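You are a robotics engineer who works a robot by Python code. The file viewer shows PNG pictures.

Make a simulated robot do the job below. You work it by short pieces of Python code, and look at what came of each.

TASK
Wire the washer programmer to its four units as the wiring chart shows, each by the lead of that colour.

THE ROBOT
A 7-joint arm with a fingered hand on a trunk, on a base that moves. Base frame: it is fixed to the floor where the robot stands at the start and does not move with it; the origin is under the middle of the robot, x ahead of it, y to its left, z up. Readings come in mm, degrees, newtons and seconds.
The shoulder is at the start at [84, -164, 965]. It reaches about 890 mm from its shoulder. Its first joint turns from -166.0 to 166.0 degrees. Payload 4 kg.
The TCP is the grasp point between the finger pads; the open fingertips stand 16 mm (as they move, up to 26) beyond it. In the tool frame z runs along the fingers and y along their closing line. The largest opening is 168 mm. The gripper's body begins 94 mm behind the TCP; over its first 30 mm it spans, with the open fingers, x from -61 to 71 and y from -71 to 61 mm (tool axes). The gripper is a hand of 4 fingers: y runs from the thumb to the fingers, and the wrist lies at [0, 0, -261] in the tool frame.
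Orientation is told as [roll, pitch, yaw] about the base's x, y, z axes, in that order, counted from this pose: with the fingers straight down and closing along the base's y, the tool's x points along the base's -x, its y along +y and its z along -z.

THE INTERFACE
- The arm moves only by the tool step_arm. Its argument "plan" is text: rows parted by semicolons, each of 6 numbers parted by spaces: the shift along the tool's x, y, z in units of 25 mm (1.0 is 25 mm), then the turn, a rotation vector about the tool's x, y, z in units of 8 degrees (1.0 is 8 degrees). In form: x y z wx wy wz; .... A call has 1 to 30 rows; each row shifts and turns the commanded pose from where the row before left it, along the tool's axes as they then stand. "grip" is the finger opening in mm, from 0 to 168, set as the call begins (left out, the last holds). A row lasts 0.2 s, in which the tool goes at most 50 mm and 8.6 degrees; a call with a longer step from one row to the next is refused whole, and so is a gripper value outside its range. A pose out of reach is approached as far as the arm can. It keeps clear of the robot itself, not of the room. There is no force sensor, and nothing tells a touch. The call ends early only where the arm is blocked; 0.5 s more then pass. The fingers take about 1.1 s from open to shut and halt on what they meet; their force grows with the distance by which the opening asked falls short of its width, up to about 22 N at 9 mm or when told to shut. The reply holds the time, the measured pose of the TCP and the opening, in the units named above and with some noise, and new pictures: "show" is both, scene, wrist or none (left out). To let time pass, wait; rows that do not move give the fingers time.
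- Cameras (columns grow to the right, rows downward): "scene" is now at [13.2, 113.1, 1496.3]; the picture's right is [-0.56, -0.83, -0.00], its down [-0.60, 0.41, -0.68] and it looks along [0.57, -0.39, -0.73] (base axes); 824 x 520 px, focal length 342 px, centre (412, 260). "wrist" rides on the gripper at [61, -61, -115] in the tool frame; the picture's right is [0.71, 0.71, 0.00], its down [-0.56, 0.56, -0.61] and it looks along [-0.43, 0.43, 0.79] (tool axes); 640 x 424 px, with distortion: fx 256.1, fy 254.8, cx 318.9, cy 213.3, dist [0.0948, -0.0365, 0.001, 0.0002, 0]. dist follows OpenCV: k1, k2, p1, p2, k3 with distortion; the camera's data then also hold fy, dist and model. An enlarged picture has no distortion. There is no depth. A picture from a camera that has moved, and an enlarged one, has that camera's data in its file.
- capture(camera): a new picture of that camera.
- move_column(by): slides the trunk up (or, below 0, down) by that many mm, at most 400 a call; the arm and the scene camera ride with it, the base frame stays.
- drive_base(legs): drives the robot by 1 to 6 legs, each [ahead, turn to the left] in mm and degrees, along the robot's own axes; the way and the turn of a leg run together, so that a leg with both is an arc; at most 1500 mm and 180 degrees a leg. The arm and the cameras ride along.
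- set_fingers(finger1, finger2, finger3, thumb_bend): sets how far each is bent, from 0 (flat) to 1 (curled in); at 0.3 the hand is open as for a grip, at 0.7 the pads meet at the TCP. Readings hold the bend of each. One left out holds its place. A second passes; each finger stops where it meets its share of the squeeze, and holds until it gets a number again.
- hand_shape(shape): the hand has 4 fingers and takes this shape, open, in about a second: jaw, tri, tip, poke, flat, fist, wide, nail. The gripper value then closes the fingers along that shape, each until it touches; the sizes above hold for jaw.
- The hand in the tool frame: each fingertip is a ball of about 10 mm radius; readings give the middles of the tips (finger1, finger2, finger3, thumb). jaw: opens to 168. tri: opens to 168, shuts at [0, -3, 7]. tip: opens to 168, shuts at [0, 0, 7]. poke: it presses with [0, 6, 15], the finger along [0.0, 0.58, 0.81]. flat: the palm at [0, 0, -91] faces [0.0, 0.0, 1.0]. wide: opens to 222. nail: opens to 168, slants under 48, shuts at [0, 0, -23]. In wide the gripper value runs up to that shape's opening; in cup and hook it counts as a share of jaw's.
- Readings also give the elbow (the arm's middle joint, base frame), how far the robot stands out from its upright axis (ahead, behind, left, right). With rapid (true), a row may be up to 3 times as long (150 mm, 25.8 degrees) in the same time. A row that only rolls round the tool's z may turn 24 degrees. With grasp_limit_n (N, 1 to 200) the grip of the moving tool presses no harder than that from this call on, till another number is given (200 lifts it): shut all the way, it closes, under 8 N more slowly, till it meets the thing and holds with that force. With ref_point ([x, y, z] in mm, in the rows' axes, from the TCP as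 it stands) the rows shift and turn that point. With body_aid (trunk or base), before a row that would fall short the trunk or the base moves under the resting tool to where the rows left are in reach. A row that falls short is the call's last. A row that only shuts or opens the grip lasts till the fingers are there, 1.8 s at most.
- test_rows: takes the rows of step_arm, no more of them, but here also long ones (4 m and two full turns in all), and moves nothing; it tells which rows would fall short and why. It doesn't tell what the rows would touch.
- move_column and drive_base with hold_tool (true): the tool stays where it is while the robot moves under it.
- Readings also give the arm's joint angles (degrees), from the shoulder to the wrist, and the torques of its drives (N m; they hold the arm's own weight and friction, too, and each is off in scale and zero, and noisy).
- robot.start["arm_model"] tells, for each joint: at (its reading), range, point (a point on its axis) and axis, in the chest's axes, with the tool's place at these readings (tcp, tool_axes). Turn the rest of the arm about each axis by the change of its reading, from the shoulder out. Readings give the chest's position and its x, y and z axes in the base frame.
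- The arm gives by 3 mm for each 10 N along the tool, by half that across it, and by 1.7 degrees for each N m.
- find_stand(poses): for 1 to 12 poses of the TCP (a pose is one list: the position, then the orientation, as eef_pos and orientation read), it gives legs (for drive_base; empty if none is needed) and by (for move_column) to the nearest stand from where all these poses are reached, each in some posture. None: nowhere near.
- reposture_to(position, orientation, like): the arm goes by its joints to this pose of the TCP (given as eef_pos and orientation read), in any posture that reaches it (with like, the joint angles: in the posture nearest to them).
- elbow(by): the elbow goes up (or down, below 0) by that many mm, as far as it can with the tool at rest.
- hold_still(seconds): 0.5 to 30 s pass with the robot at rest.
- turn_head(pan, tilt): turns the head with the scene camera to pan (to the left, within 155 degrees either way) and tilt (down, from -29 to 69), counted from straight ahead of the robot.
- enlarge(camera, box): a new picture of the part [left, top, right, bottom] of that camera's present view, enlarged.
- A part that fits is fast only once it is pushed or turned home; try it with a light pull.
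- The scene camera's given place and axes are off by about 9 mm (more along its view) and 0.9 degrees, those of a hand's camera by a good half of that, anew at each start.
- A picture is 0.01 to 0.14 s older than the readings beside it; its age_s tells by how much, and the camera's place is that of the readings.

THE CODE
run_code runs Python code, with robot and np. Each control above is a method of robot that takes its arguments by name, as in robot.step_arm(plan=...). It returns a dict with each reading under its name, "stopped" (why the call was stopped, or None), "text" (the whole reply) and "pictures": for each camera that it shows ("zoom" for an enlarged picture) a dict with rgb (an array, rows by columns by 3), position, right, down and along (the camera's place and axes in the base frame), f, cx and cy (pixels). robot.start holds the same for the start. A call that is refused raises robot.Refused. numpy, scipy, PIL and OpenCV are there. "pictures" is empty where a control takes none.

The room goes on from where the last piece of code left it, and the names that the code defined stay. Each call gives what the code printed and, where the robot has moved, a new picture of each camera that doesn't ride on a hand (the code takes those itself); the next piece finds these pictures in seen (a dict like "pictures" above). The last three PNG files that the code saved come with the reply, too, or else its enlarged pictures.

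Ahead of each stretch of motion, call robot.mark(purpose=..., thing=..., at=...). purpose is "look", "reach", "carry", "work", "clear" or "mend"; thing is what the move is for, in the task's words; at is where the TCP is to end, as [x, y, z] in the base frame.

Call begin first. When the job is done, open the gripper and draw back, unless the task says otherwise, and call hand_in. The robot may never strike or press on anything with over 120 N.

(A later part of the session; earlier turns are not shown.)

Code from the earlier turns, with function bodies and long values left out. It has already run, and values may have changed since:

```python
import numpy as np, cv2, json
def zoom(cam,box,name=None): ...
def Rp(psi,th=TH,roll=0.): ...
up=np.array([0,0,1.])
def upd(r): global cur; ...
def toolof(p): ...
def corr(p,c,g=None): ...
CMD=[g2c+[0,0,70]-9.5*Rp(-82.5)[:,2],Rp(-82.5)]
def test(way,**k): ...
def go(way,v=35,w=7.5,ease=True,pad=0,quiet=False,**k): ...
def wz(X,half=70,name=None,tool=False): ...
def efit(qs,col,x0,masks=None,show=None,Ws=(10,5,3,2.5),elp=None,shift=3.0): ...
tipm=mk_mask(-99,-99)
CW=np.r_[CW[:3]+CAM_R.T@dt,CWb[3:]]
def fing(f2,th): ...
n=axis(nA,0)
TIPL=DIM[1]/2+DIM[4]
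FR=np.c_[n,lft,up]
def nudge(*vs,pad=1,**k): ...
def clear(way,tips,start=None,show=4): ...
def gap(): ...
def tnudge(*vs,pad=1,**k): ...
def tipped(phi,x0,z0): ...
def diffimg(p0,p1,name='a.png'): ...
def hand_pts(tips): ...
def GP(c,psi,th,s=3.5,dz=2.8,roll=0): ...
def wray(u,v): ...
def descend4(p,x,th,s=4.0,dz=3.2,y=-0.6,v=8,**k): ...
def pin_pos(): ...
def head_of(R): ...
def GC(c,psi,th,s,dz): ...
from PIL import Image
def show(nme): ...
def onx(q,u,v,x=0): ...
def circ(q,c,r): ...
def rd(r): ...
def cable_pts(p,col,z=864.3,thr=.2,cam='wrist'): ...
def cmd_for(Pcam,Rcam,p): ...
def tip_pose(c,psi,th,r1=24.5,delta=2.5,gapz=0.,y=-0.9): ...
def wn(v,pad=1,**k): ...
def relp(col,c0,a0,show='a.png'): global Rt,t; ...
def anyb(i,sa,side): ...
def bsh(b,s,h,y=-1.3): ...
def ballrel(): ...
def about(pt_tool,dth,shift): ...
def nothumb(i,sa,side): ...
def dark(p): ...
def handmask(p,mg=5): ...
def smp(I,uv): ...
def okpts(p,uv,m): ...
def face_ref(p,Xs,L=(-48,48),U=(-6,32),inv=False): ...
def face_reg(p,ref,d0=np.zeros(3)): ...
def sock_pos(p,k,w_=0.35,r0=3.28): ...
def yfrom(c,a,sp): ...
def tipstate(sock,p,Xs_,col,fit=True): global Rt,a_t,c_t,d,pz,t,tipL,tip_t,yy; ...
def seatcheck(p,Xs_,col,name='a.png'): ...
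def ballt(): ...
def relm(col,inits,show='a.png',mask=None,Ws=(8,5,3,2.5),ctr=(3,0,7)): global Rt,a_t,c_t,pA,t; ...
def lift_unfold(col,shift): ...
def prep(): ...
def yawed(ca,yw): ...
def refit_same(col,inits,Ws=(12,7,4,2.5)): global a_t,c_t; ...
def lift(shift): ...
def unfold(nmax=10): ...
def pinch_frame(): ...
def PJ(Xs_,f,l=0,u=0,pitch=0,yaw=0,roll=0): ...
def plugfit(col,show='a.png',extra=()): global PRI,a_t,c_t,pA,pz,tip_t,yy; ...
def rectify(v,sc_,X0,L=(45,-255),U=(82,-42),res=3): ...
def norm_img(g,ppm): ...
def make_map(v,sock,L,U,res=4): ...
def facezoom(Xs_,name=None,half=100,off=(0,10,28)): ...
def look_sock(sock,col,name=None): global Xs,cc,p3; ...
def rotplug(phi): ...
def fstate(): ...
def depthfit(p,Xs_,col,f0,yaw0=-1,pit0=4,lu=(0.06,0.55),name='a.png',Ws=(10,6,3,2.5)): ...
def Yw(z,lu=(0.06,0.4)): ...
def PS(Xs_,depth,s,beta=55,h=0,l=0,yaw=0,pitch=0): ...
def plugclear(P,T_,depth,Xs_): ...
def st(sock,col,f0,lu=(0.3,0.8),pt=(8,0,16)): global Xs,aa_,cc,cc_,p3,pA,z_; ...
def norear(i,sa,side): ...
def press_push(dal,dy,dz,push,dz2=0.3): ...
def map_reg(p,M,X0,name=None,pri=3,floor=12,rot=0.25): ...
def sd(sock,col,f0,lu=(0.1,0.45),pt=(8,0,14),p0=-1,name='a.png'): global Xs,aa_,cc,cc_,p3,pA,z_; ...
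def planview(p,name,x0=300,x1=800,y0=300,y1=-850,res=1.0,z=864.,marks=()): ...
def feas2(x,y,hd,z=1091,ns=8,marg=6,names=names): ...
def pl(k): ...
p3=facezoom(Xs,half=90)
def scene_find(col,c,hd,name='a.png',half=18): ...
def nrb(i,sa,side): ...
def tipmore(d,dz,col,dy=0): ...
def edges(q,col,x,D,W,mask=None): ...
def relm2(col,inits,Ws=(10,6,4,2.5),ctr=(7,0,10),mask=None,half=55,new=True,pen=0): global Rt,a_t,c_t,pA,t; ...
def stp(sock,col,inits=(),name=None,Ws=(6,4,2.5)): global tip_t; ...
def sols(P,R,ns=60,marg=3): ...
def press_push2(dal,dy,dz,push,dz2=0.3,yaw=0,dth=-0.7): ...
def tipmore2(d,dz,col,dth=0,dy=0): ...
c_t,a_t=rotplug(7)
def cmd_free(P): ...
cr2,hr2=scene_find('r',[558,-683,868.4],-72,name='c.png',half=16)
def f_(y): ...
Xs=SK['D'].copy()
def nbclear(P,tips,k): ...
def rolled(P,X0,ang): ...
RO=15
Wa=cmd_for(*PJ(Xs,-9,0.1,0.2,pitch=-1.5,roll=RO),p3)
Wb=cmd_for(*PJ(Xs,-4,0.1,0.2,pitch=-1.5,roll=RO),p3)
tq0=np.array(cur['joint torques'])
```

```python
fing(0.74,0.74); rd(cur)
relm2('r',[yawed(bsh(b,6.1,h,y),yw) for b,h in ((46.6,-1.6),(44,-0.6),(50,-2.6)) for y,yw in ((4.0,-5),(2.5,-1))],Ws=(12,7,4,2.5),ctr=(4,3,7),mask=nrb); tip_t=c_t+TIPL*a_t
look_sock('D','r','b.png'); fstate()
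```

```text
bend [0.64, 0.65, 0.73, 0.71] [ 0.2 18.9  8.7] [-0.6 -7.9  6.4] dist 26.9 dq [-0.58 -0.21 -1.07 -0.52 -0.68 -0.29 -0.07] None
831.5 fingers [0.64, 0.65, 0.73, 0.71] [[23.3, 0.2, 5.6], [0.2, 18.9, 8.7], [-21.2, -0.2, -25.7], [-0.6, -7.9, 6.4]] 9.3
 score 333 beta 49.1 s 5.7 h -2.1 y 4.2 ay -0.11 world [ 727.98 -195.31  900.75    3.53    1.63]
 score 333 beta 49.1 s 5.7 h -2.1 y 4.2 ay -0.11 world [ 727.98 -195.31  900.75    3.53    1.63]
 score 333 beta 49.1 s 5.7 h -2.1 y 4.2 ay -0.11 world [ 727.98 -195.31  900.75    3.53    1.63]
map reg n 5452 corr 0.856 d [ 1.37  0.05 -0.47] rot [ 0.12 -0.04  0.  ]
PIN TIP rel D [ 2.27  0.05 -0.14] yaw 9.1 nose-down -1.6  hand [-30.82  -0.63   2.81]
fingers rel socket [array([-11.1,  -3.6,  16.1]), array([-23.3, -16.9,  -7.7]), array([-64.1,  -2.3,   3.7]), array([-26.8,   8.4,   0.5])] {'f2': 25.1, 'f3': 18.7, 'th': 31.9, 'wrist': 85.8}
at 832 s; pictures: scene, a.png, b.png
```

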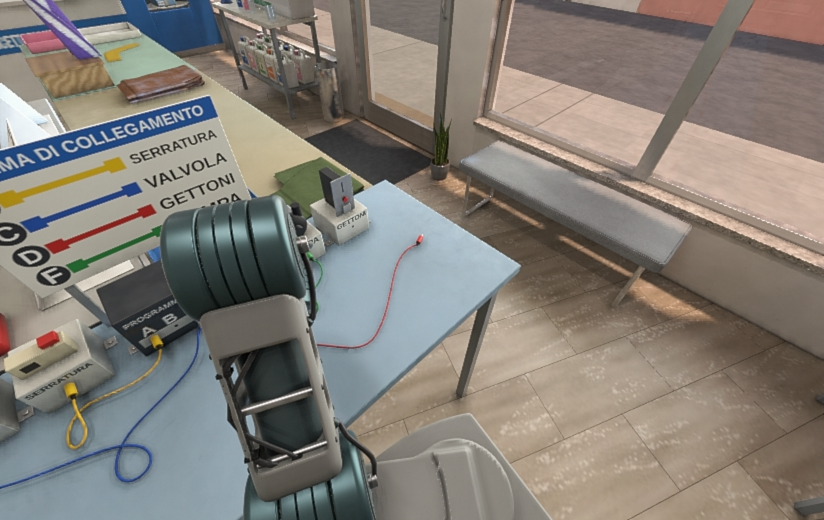

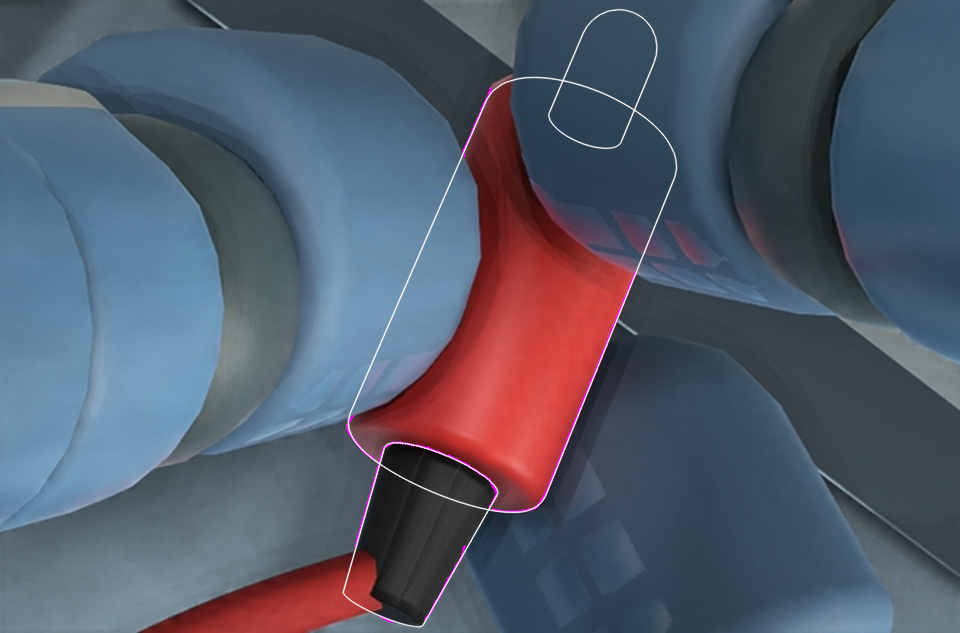

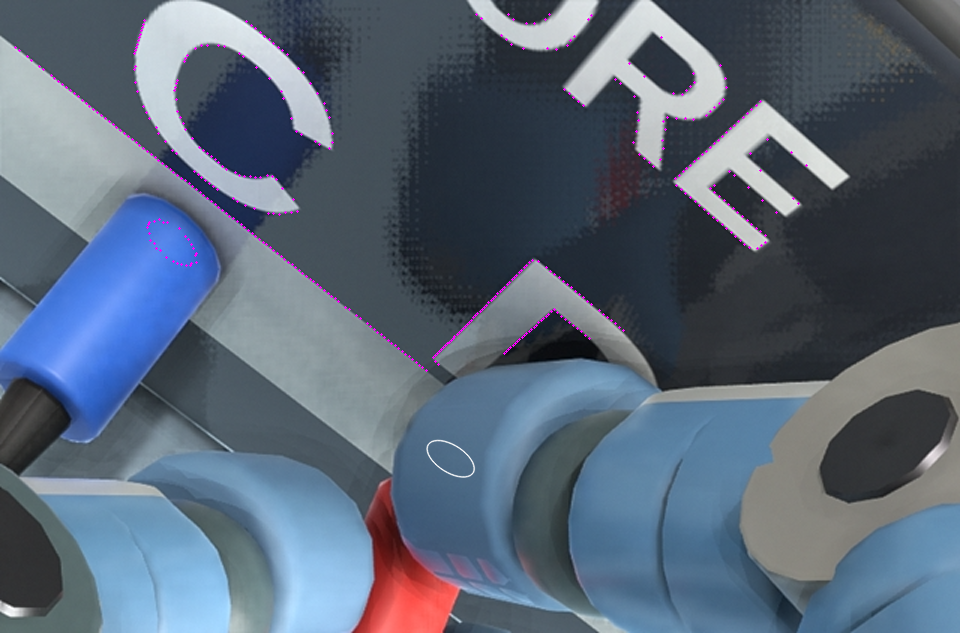

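```python
W_=about([-0.3,0,6.6],5.0,FR@np.array([1.6,3.9,0.9]))
r=go([W_],v=1.8,w=2.6,pad=1,quiet=True); rd(r); print(gap(),'dq',np.array(r['joint torques'])-tq0, 'err',FR.T@(np.array(r['eef_pos'])-CMD[0]))
relm2('r',[yawed(bsh(b,s,-2,y),yw) for b,s in ((53,5.5),(53,4),(49,5)) for y,yw in ((5,0),(4,-3))],Ws=(12,7,4,2.5),ctr=(4,3,7),mask=nrb); tip_t=c_t+TIPL*a_t
look_sock('D','r','b.png'); fstate()
```

```text
832.8 fingers [0.64, 0.65, 0.73, 0.71] [[23.3, 0.2, 5.6], [0.2, 18.9, 8.7], [-21.2, -0.2, -25.7], [-0.2, -9.3, 5.6]] 9.4
28.37269814451914 dq [-1.25 -1.18 -1.53 -0.93 -1.37 -0.43 -0.1 ] err [ 1.16 -3.91 -3.72]
 score 362 beta 51.9 s 5.7 h -1.6 y 4.4 ay -0.02 world [ 728.03 -193.72  900.72   -2.33    2.37]
 score 362 beta 51.9 s 5.7 h -1.6 y 4.4 ay -0.02 world [ 728.03 -193.72  900.72   -2.33    2.37]
 score 362 beta 51.9 s 5.7 h -1.6 y 4.4 ay -0.02 world [ 728.03 -193.72  900.72   -2.33    2.37]
map reg n 5391 corr 0.881 d [-0.24 -0.72  0.32] rot [ 0.05 -0.3  -0.05]
PIN TIP rel D [ 2.64  0.1  -0.2 ] yaw 3.2 nose-down -2.4  hand [-30.93   1.93   2.32]
fingers rel socket [array([-12.5,  -1.7,  17.2]), array([-23. , -14.6,  -7.6]), array([-64.2,   1.2,   0.4]), array([-27. ,  12. ,   1.5])] {'f2': 25.4, 'f3': 13.5, 'th': 32.2, 'wrist': 77.4}
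at 833 s; pictures: scene, a.png, b.png
```

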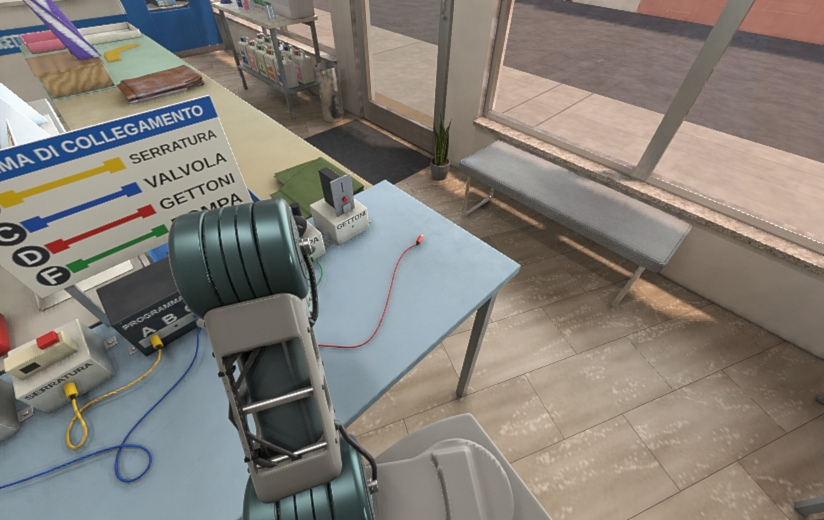

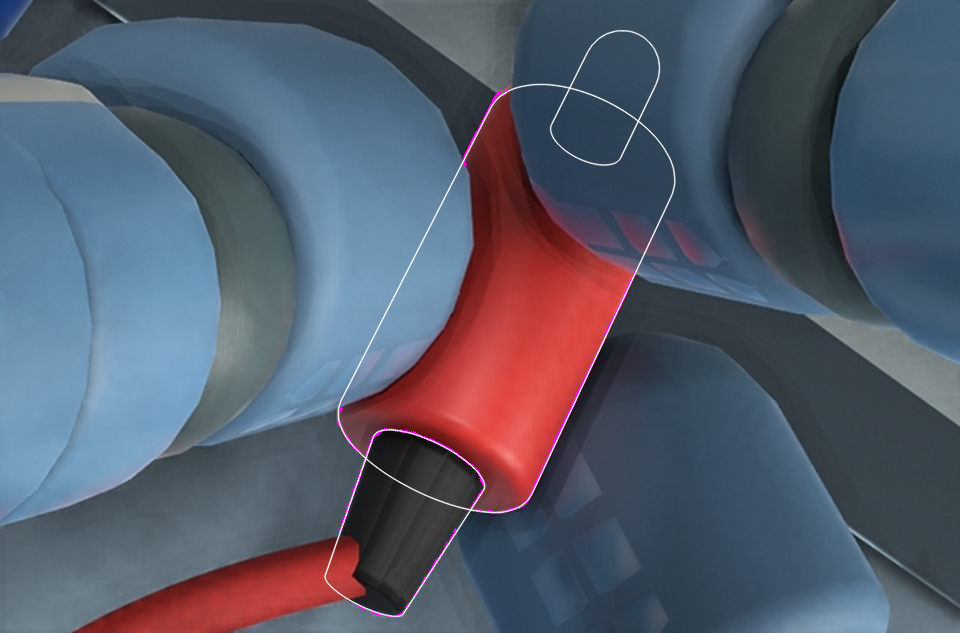

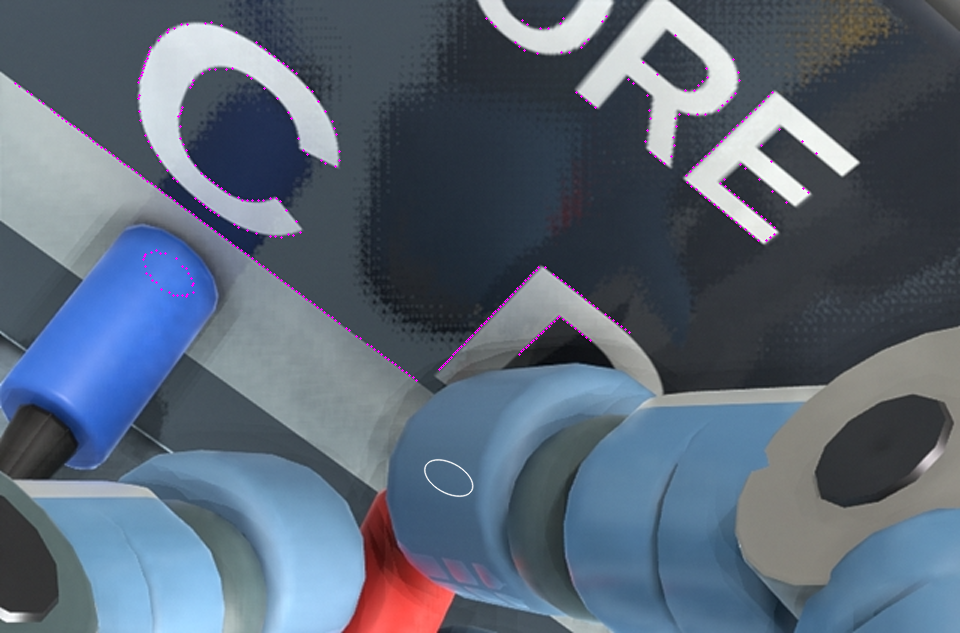

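```python
r=nudge([2.2,0.8,0.9],[2.3,0.4,0.6],pad=1); rd(r); print(gap())
relm2('r',[(c_t,a_t),(c_t-1.5*a_t,a_t),yawed((c_t,a_t),3)],Ws=(8,5,3,2.5),ctr=(4,3,7),mask=nrb,pen=3); tip_t=c_t+TIPL*a_t
look_sock('D','r','b.png'); fstate()
```

```text
t 833.4 None err [-1.61 -3.23 -4.12] tips [-0.1, 17.4, 8.1] [0.6, -7.7, 5.5] dq [-0.47 -1.33 -2.42 -2.38 -1.58 -1.16 -0.08]
833.4 fingers [0.64, 0.65, 0.73, 0.71] [[23.3, 0.2, 5.6], [-0.1, 17.4, 8.1], [-21.2, -0.2, -25.7], [0.6, -7.7, 5.5]] 9.3
25.24400919030097
 score 359 beta 52.1 s 4.9 h -1.9 y 4.4 ay 0.02 world [ 730.53 -191.81  902.75   -4.68    1.23]
 score 359 beta 52.1 s 4.9 h -1.9 y 4.4 ay 0.02 world [ 730.53 -191.81  902.75   -4.68    1.24]
 score 359 beta 52.1 s 4.9 h -1.9 y 4.4 ay 0.02 world [ 730.53 -191.81  902.75   -4.68    1.24]
map reg n 4739 corr 0.864 d [0.67 1.07 1.49] rot [ 0.13 -0.16  0.03]
PIN TIP rel D [ 4.32  0.26 -0.1 ] yaw 0.9 nose-down -1.2  hand [-28.54   3.13   2.64]
fingers rel socket [array([-10.1,  -0.5,  17.4]), array([-21.4, -12. ,  -6.8]), array([-61.8,   2.4,   0.9]), array([-24.1,  11.5,   2.1])] {'f2': 27.1, 'f3': 15.6, 'th': 34.0, 'wrist': 79.6}
at 833 s; pictures: scene, a.png, b.png
```

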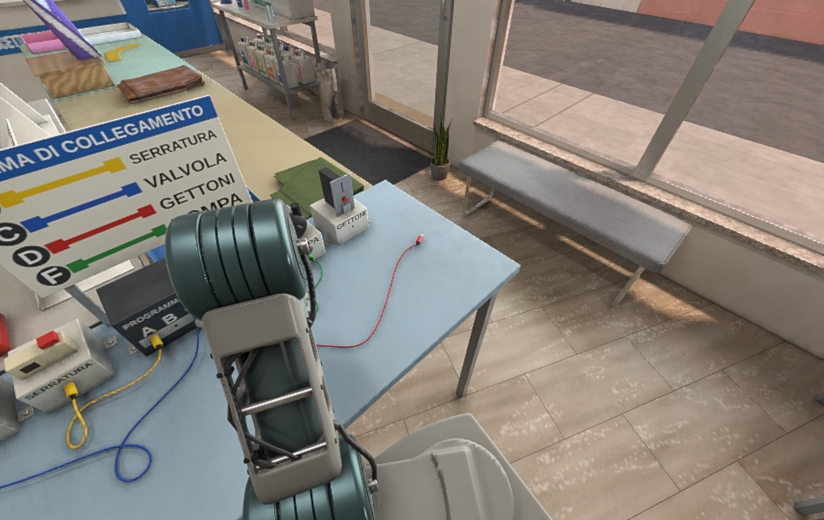

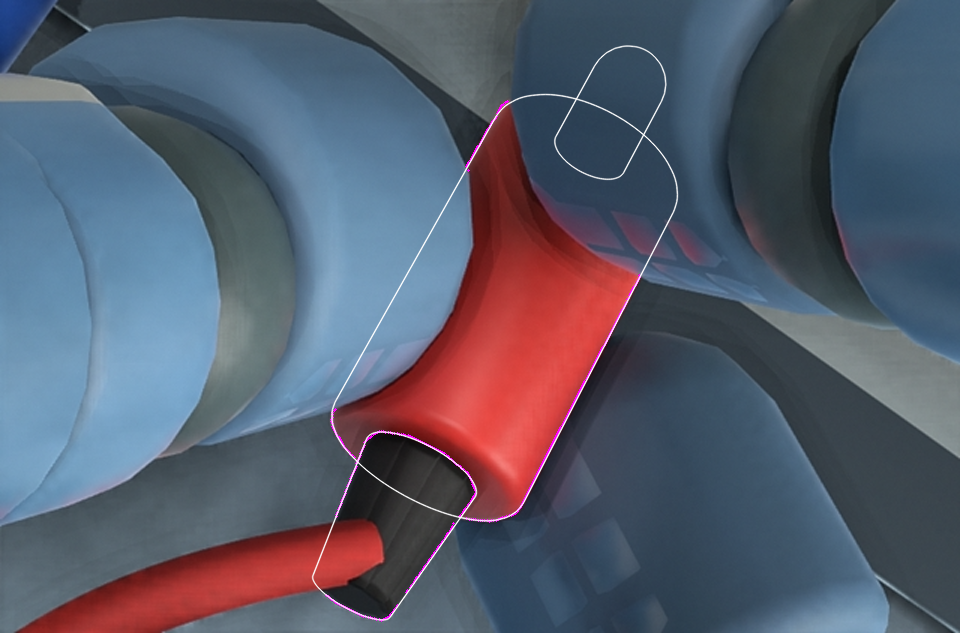

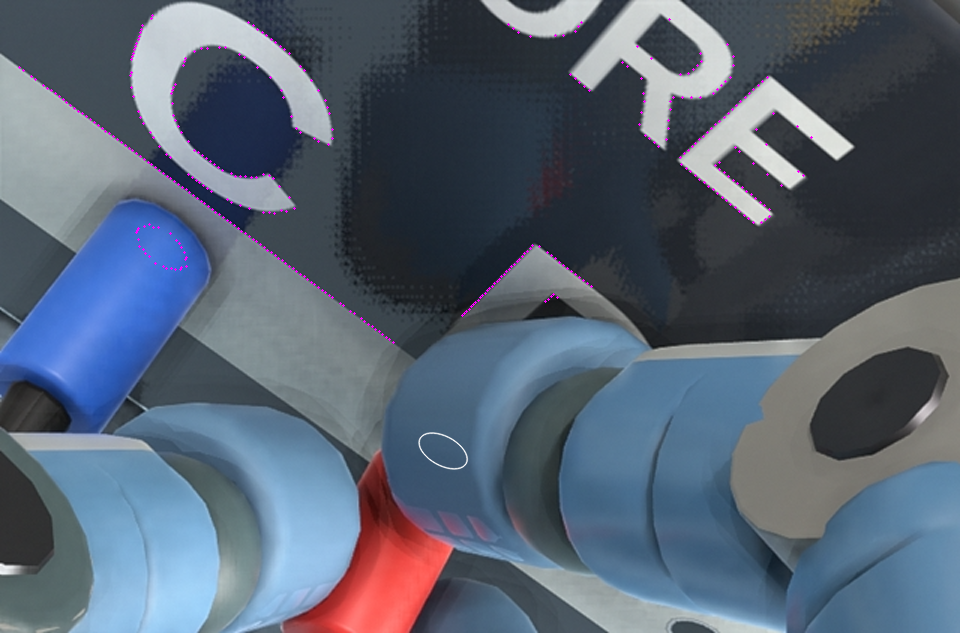

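```python
w=robot.capture(camera='wrist')['pictures']['wrist']; Image.fromarray(np.asarray(w['rgb']).astype(np.uint8)).resize((1280,848)).save('a.png')
zoom('wrist',[170,150,400,302],'b.png');
```

```text
at 833 s; pictures: a.png, b.png
```

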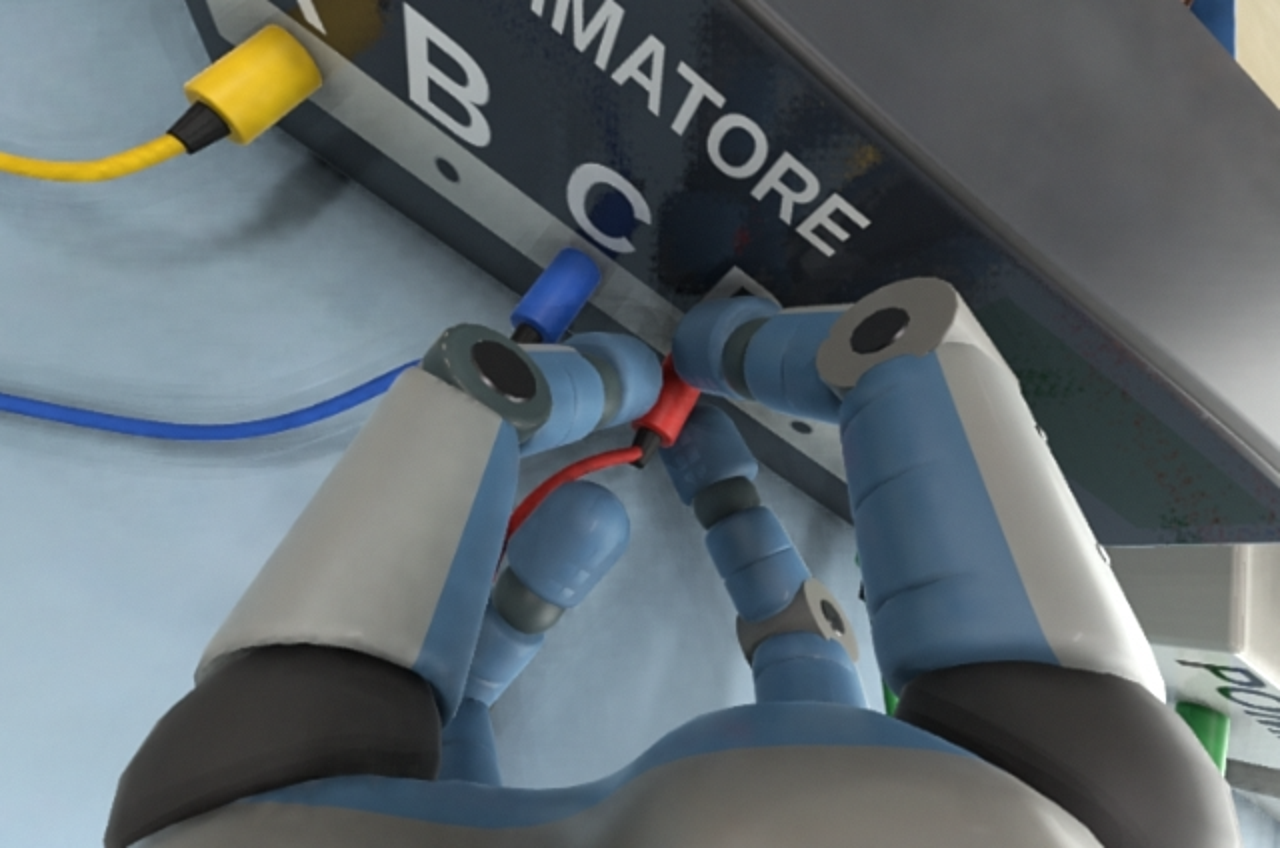

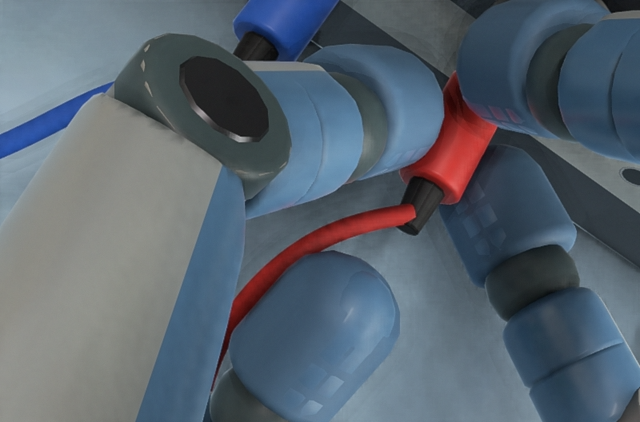

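```python
t,Rt=toolof(p3); p3_=p3; C0=CMD[0].copy()
r=nudge([-2.8,0,-0.6],pad=0)
r=upd(robot.set_fingers(finger1=0.63,finger2=0.638,thumb_bend=0.667)); rd(r)
free=np.array([1.8,-2.4,-2.8]); loaded=np.array([-1.3,-3.3,-4.1])
W1=cmd_free((t+FR@[-6,-1.2,0.2],Rt)); W2=cmd_free(rolled(PS(Xs,4.2,19.5,50,h=-2.0,l=0.0),Xs,RO))
r=go([W1,W2],v=6,w=3,pad=1,quiet=True); rd(r)
tq0=np.array(cur['joint torques'])
sd('D','r',4.2,lu=(0.15,-0.1),p0=-3)
```

```text
t 833.8 None err [ 1.06 -3.95 -4.02] tips [0.3, 18.3, 7.9] [0.1, -8.7, 5.9] dq [-1.66 -0.84 -1.35 -0.08 -1.29 -0.28 -0.11]
835.1 fingers [0.63, 0.63, 0.73, 0.66] [[24.1, 0.1, 7.3], [-0.2, 22.8, 8.1], [-21.2, -0.2, -25.7], [0.4, -19.3, 6.8]] 15.1
836.4 fingers [0.63, 0.63, 0.73, 0.66] [[24.1, 0.1, 7.3], [0.2, 23.8, 6.7], [-21.2, -0.2, -25.7], [-0.2, -18.4, 7.4]] 15.0
map reg n 6220 corr 0.892 d [-1.36  0.36 -2.1 ] rot [0.09 0.06 0.04]
fingers rel socket [array([-20.8,  -3.3,  16.8]), array([-36.4, -21.7,  -6.7]), array([-75.2,   0.1,   3.5]), array([-36.4,  19.2,   3.4])] {'f2': 25.7, 'f3': 17.9, 'th': 32.1, 'wrist': 84.2}
score 307 depth 4.82 yaw -0.3 nose-down 0.4 [0.03 0.02] in tool [13.1   0.93 20.86] [0.64 0.01 0.77] hand [-41.84   0.16   3.4 ]
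dq [0. 0. 0. 0. 0. 0. 0.] err [ 2.01 -2.01 -2.69]
at 836 s; pictures: scene, a.png
```

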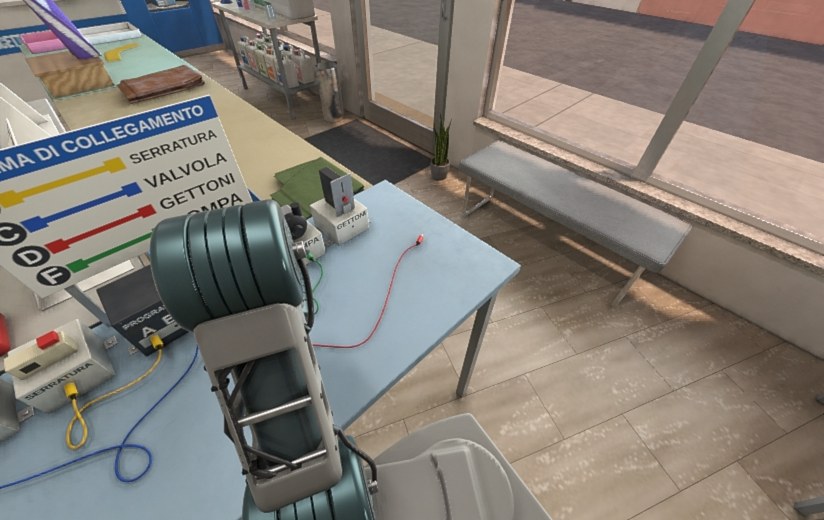

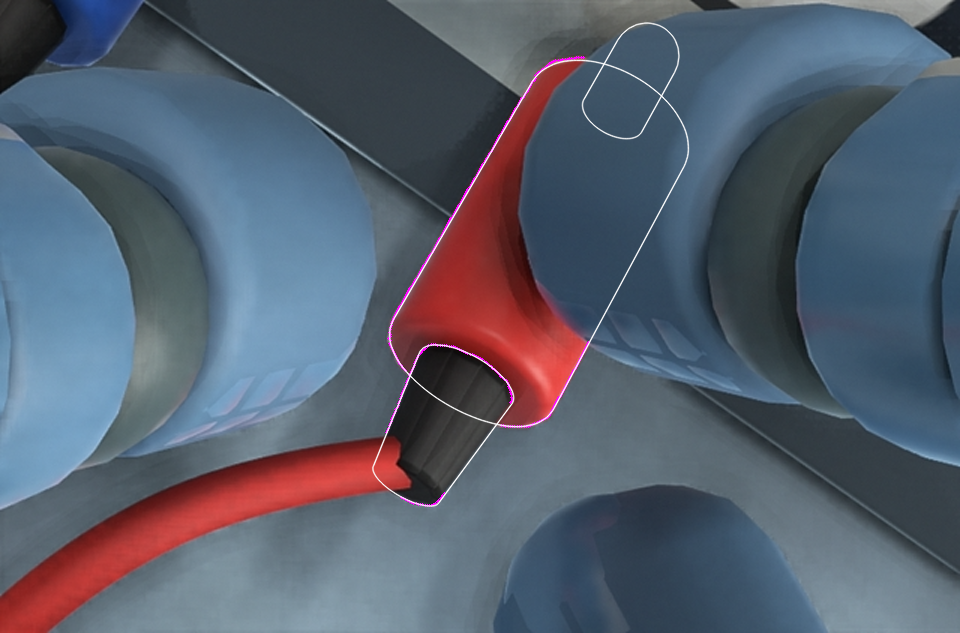

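```python
fing(0.712,0.708)
nudge((3.0,-0.3,0.7),(3.2,-0.2,0.6),(3.0,0,0.4),pad=1)
sd('D','r',7.0,lu=(0.15,-0.1),p0=0)
```

```text
bend [0.63, 0.67, 0.73, 0.7] [-0.4 14.3  7.6] [  0.3 -11.1   6.5] dist 25.4 dq [-0.64 -0.18 -0.55  0.39 -0.45 -0.21 -0.05] None
t 838.8 None err [-2.82 -3.09 -3.79] tips [-0.3, 12.5, 8.3] [-0.6, -9.4, 6.6] dq [ 0.23 -1.35 -1.44 -3.17 -1.28 -1.52 -0.1 ]
map reg n 5981 corr 0.892 d [-0.16 -0.08  0.51] rot [ 0.22 -0.16  0.08]
fingers rel socket [array([-16. ,  -4.5,  18.1]), array([-30.8, -11.6,  -3.8]), array([-70.4,  -1. ,   5. ]), array([-32.4,   9.4,   2.7])] {'f2': 27.6, 'f3': 20.0, 'th': 34.0, 'wrist': 86.5}
score 168 depth 9.11 yaw 2.2 nose-down 1.2 [0.11 0.01] in tool [12.04  0.91 21.15] [ 0.62 -0.03  0.78] hand [-37.05  -0.96   4.78]
dq [ 0.23 -1.35 -1.44 -3.17 -1.28 -1.52 -0.1 ] err [-2.82 -3.09 -3.79]
at 839 s; pictures: scene, a.png
```

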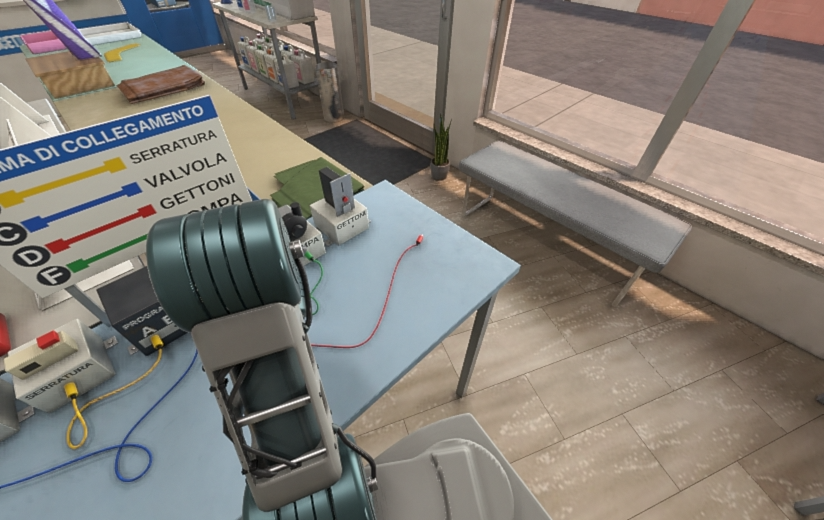

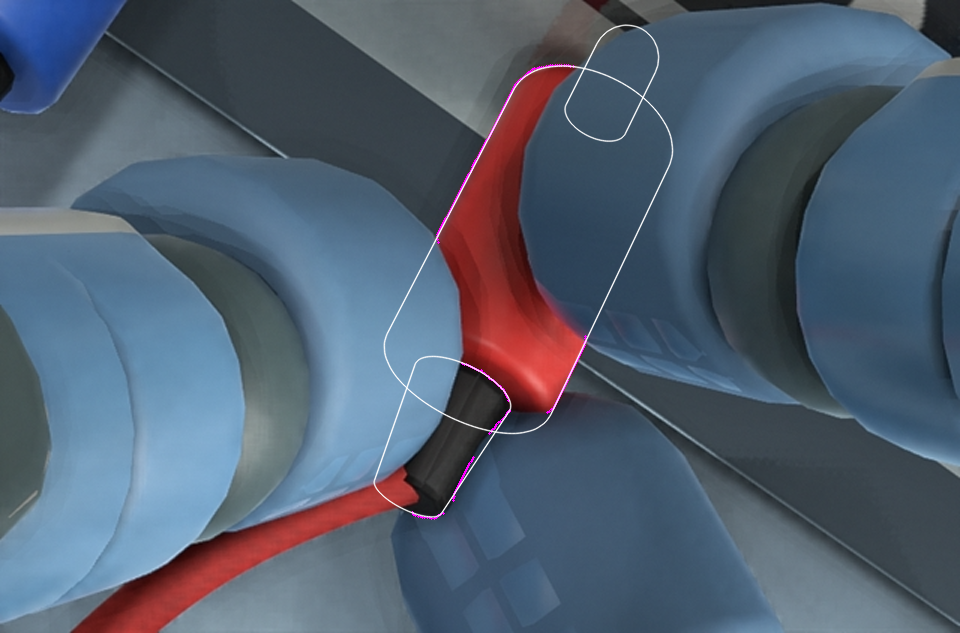

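```python
nudge((1.5,0.7,-0.2),(1.6,0.4,0),pad=1)
sd('D','r',9.0,lu=(0.15,-0.1),p0=0)
```

```text
t 839.4 None err [-4.94 -2.89 -4.29] tips [-0.3, 12.5, 8.3] [-0.6, -9.4, 6.6] dq [-0.36 -1.8  -2.98 -4.49 -1.64 -2.28 -0.08]
map reg n 5881 corr 0.883 d [ 0.32 -0.15 -0.92] rot [ 0.25  0.01 -0.01]
fingers rel socket [array([-15. ,  -3.6,  17.1]), array([-29.9, -10.7,  -4.7]), array([-69.4,  -0. ,   4.4]), array([-31.5,  10.3,   1.8])] {'f2': 25.7, 'f3': 18.6, 'th': 32.2, 'wrist': 85.2}
score 179 depth 9.80 yaw 0.7 nose-down 0.2 [0.02 0.01] in tool [12.43  1.13 20.51] [ 0.64 -0.01  0.77] hand [-36.11  -0.04   3.89]
dq [-0.36 -1.8  -2.98 -4.49 -1.64 -2.28 -0.08] err [-4.94 -2.89 -4.29]
at 839 s; pictures: scene, a.png
```

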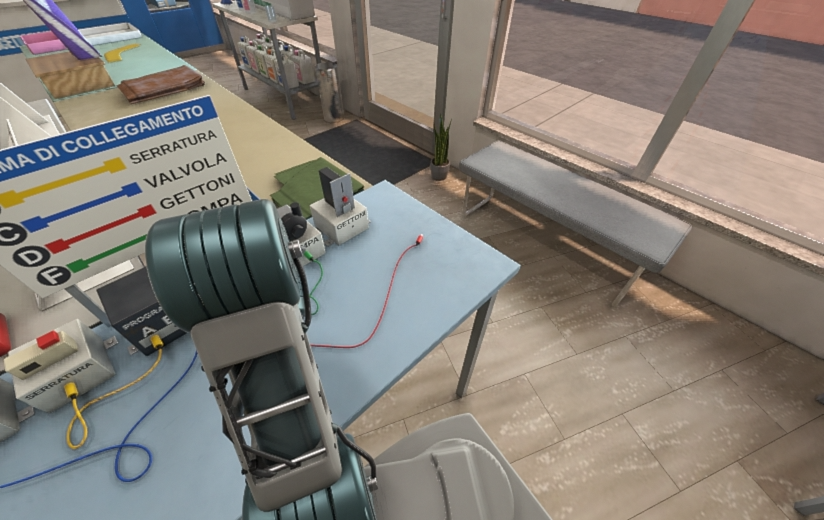

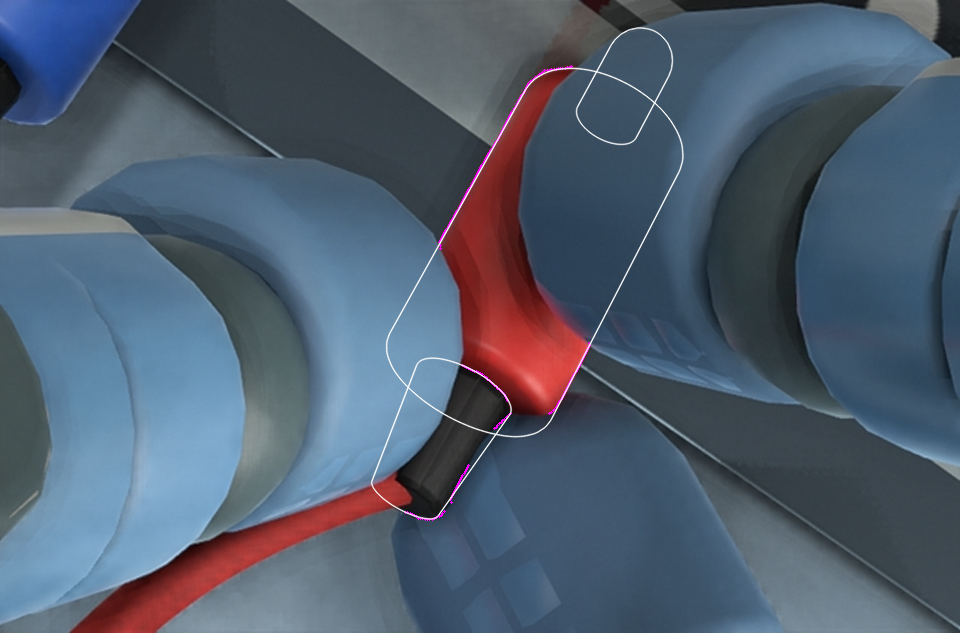

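```python
nudge((2.0,0.1,0.3),pad=1)
sd('D','r',9.5,lu=(0.15,-0.1),p0=0)
```

```text
t 840.3 None err [-4.89 -4.4  -5.19] tips [-0.2, 12.2, 6.7] [-0.4, -11.7, 7.0] dq [ 0.04 -2.65 -3.41 -5.94 -2.38 -2.64 -0.1 ]
map reg n 5832 corr 0.859 d [-1.06  0.34  0.72] rot [ 0.16 -0.03  0.03]
fingers rel socket [array([-14.1,  -3.8,  16.1]), array([-30.3, -10.9,  -4.5]), array([-68.6,  -0.2,   3.5]), array([-30.2,  12.3,   1.3])] {'f2': 25.5, 'f3': 18.5, 'th': 31.9, 'wrist': 85.2}
score 162 depth 9.66 yaw -0.1 nose-down -0.9 [0.01 0.54] in tool [12.51  0.33 19.18] [ 0.66 -0.    0.75] hand [-35.28  -0.24   2.96]
dq [ 0.04 -2.65 -3.41 -5.94 -2.38 -2.64 -0.1 ] err [-4.89 -4.4  -5.19]
at 840 s; pictures: scene, a.png
```

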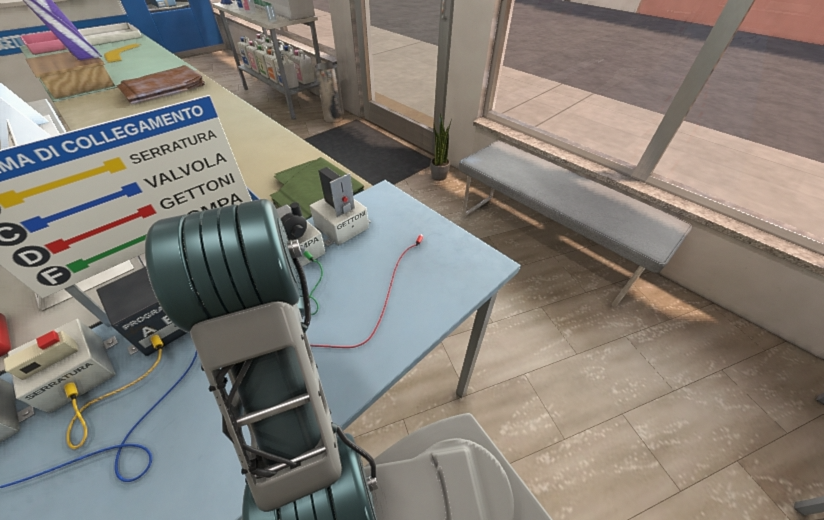

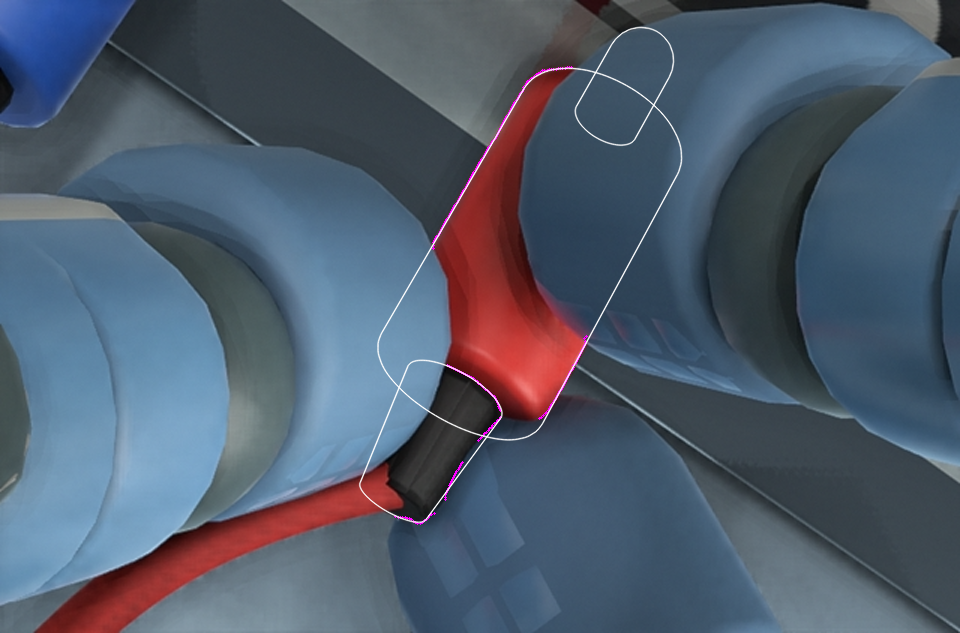

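```python
nudge((-4,-0.4,-0.6),(-4,-0.3,-0.5),(-3.7,0,-0.3),pad=1)
sd('D','r',9.5,lu=(0.15,-0.1),p0=0)
```

```text
t 841.5 None err [ 2.06 -3.46 -4.29] tips [-0.4, 12.1, 8.1] [-0.2, -10.1, 8.1] dq [-0.6  -0.26  0.68  1.29 -0.11  0.43 -0.05]
map reg n 5829 corr 0.872 d [0.57 0.07 0.85] rot [ 0.18 -0.15 -0.09]
fingers rel socket [array([-17.2,  -3.2,  17. ]), array([-32.1,  -9.9,  -4.8]), array([-71.5,   0.3,   3.5]), array([-32.2,  11.5,   1. ])] {'f2': 27.1, 'f3': 18.9, 'th': 33.5, 'wrist': 85.1}
score 155 depth 9.98 yaw -1.1 nose-down -1.8 [-0.11  0.01] in tool [13.27  1.22 22.71] [0.66 0.02 0.75] hand [-38.21   0.36   3.55]
dq [-0.6  -0.26  0.68  1.29 -0.11  0.43 -0.05] err [ 2.06 -3.46 -4.29]
at 842 s; pictures: scene, a.png
```

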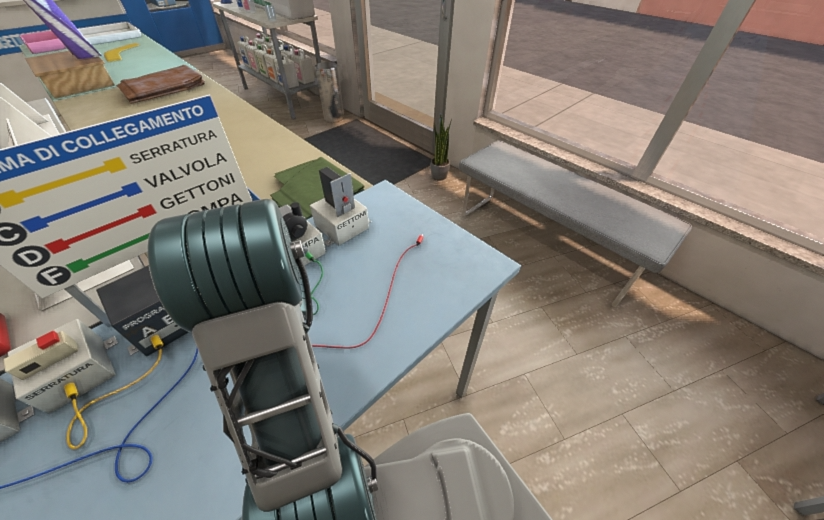

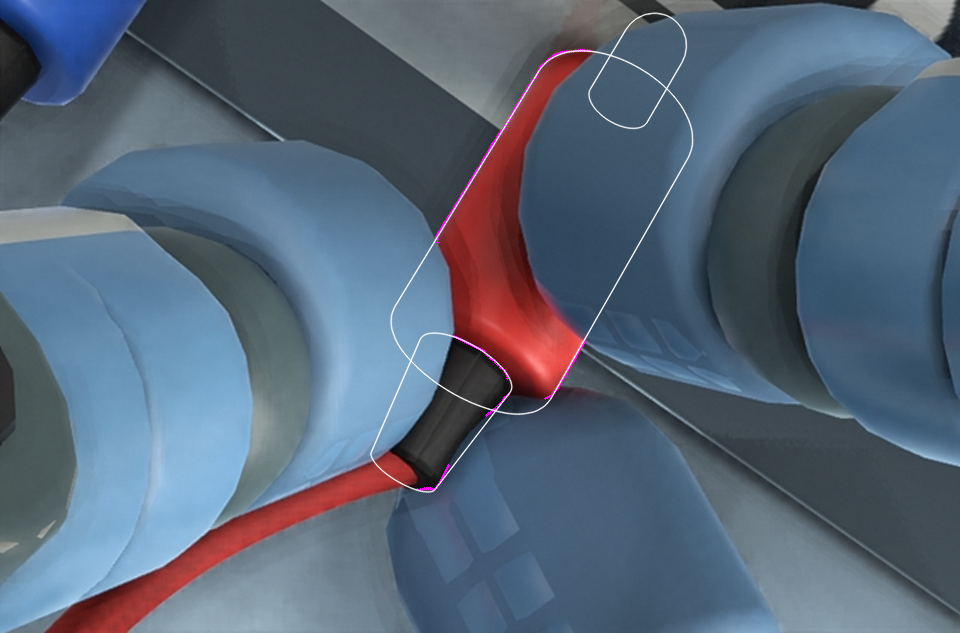

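```python
robot.mark(purpose='clear',thing='red lead plug in socket D',at=[float(v) for v in CMD[0]-40*n+25*up])
r=upd(robot.set_fingers(finger1=0.60,finger2=0.62,thumb_bend=0.652)); rd(r)
sd('D','r',9.3,lu=(0.15,-0.1),p0=0)
cr2,hr2=scene_find('r',cr2,hr2,name='c.png',half=16)
Hv=tip_pose(cr2+[2.5,2.0,2.0],hr2,19.3,r1=23.6,delta=2.7,gapz=19); Hv=(Hv[0]+[0.5,3.0,2.3],Hv[1])
way=[(CMD[0]-28*n+24*up,CMD[1]),(np.array([630.,-235,975]),Rp(-14,42,6)),(np.array([570.,-420,985]),Rp(-40,28)),(np.array([548.,-600,950]),Rp(hr2+4,20)),(Hv[0]+[-3,8,18],Hv[1]),Hv]
test(way,v=42,w=8.3); clear(way,(30,27,-1,21)); print(Hv[0])
```

```text
842.7 fingers [0.6, 0.63, 0.73, 0.65] [[30.4, 0.3, 5.7], [0.3, 24.8, 7.0], [-21.2, -0.2, -25.7], [0.1, -19.8, 6.9]] 21.5
map reg n 5747 corr 0.876 d [ 1.53 -1.01 -0.48] rot [ 0.18 -0.14  0.04]
fingers rel socket [array([-15.6,  -4.5,  22.3]), array([-33.7, -22.1,  -7.2]), array([-72.8,   0.6,   3.3]), array([-34.2,  21. ,   4.2])] {'f2': 26.2, 'f3': 18.4, 'th': 32.7, 'wrist': 84.6}
score 313 depth 9.24 yaw -1.2 nose-down -0.3 [0.03 0.64] in tool [14.82  1.01 22.07] [0.65 0.03 0.76] hand [-39.44   0.7    3.25]
dq [ 0.32  0.19  0.3   0.26 -0.06 -0.1  -0.07] err [ 0.63 -2.19 -3.69]
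r on table [ 558.51 -679.32  867.7 ] heading -70.4 fit z 857.2
15 rows: every row is in reach
fingertips at the last pose, as now bent (base frame): [[564.0, -691.0, 908.0], [531.0, -673.0, 897.0], [545.0, -635.0, 921.0], [573.0, -658.0, 897.0]]
clear: [(12.5, 'prog', 'f1tip', 0.01), (18.3, 'prog', 'f1', 0.01), (28.6, 'table', 'f2tip', 1.0), (36.3, 'table', 'f2', 0.01)]
[ 555.94 -661.35  906.01]
at 843 s; pictures: scene, a.png, c.png
```

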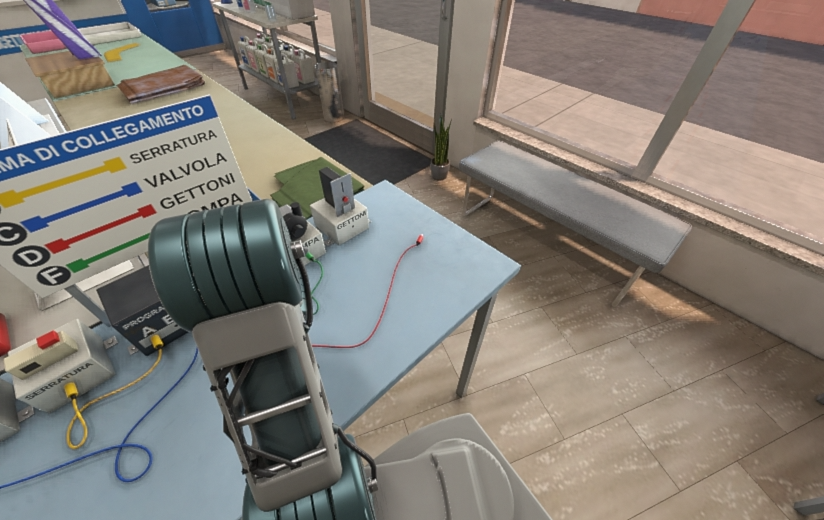

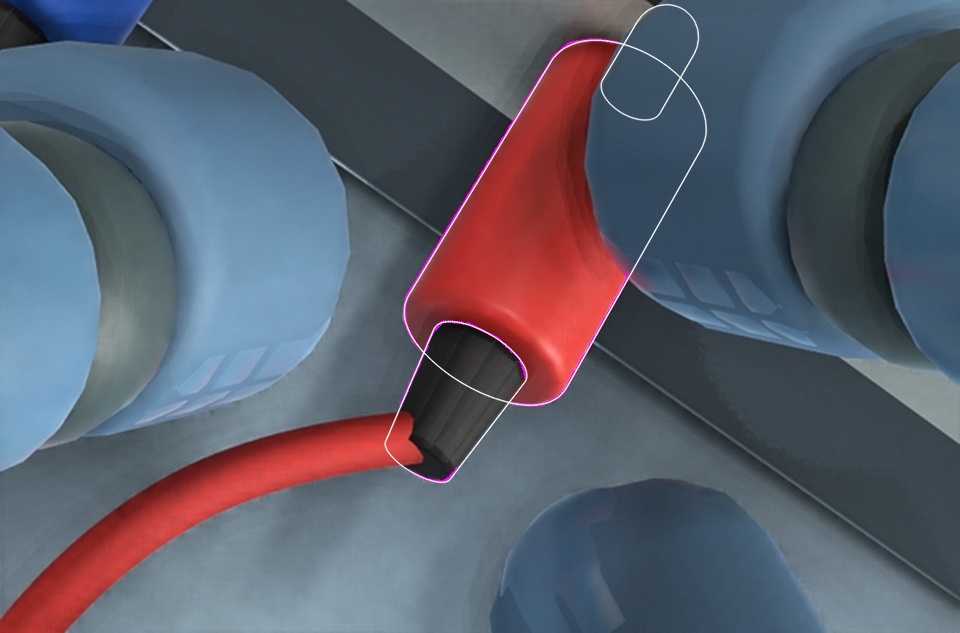

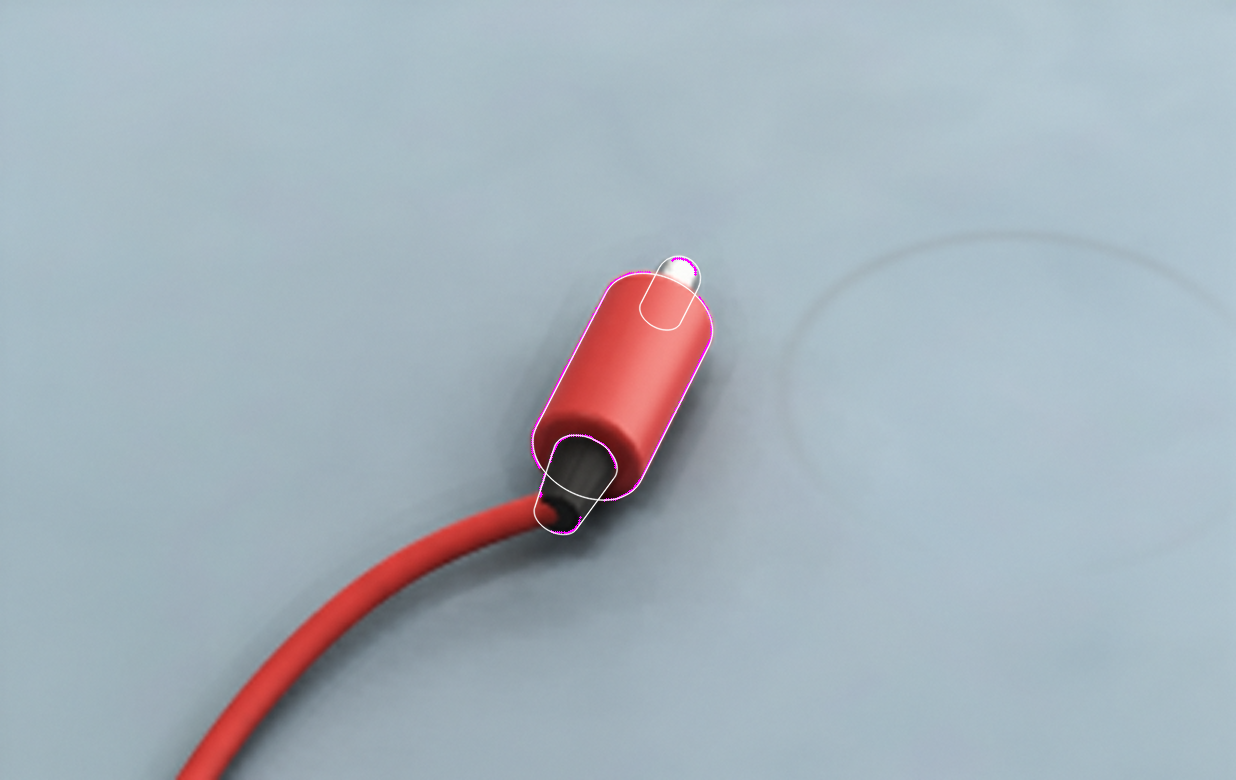

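```python
robot.mark(purpose='reach',thing='second plug of the red lead',at=[float(v) for v in Hv[0]])
go(way,v=42,w=8.3,pad=1)
col='r'; c=cr2+[2.5,2,2]; hd=hr2
p=wz(c,60); x=efit([corr(p,CW)],col,np.r_[c,hd,0],[tipm],Ws=(36,24,14,8,4,2.5),elp=(0,.05),show=['a.png']); print(x)
```

```text
t 846.2 err [-3.54 -3.05 -3.01] [ 0.09  0.63 -0.58] q [-26.2, 68.0, 38.1, 85.2, 6.2, 38.1, 98.9] 
 bend [0.6, 0.62, 0.73, 0.65] tips [0.2, 26.5, 7.6] [0.1, -19.8, 6.9] chest z 1092.1
efit [ 560.34 -677.37  868.58  -69.86    0.  ] sd [0.04 0.02 0.1  0.03 0.03] res 0.07 [[277, 36, 62]]
[ 560.34 -677.37  868.58  -69.86    0.  ]
at 846 s; pictures: scene, a.png
```

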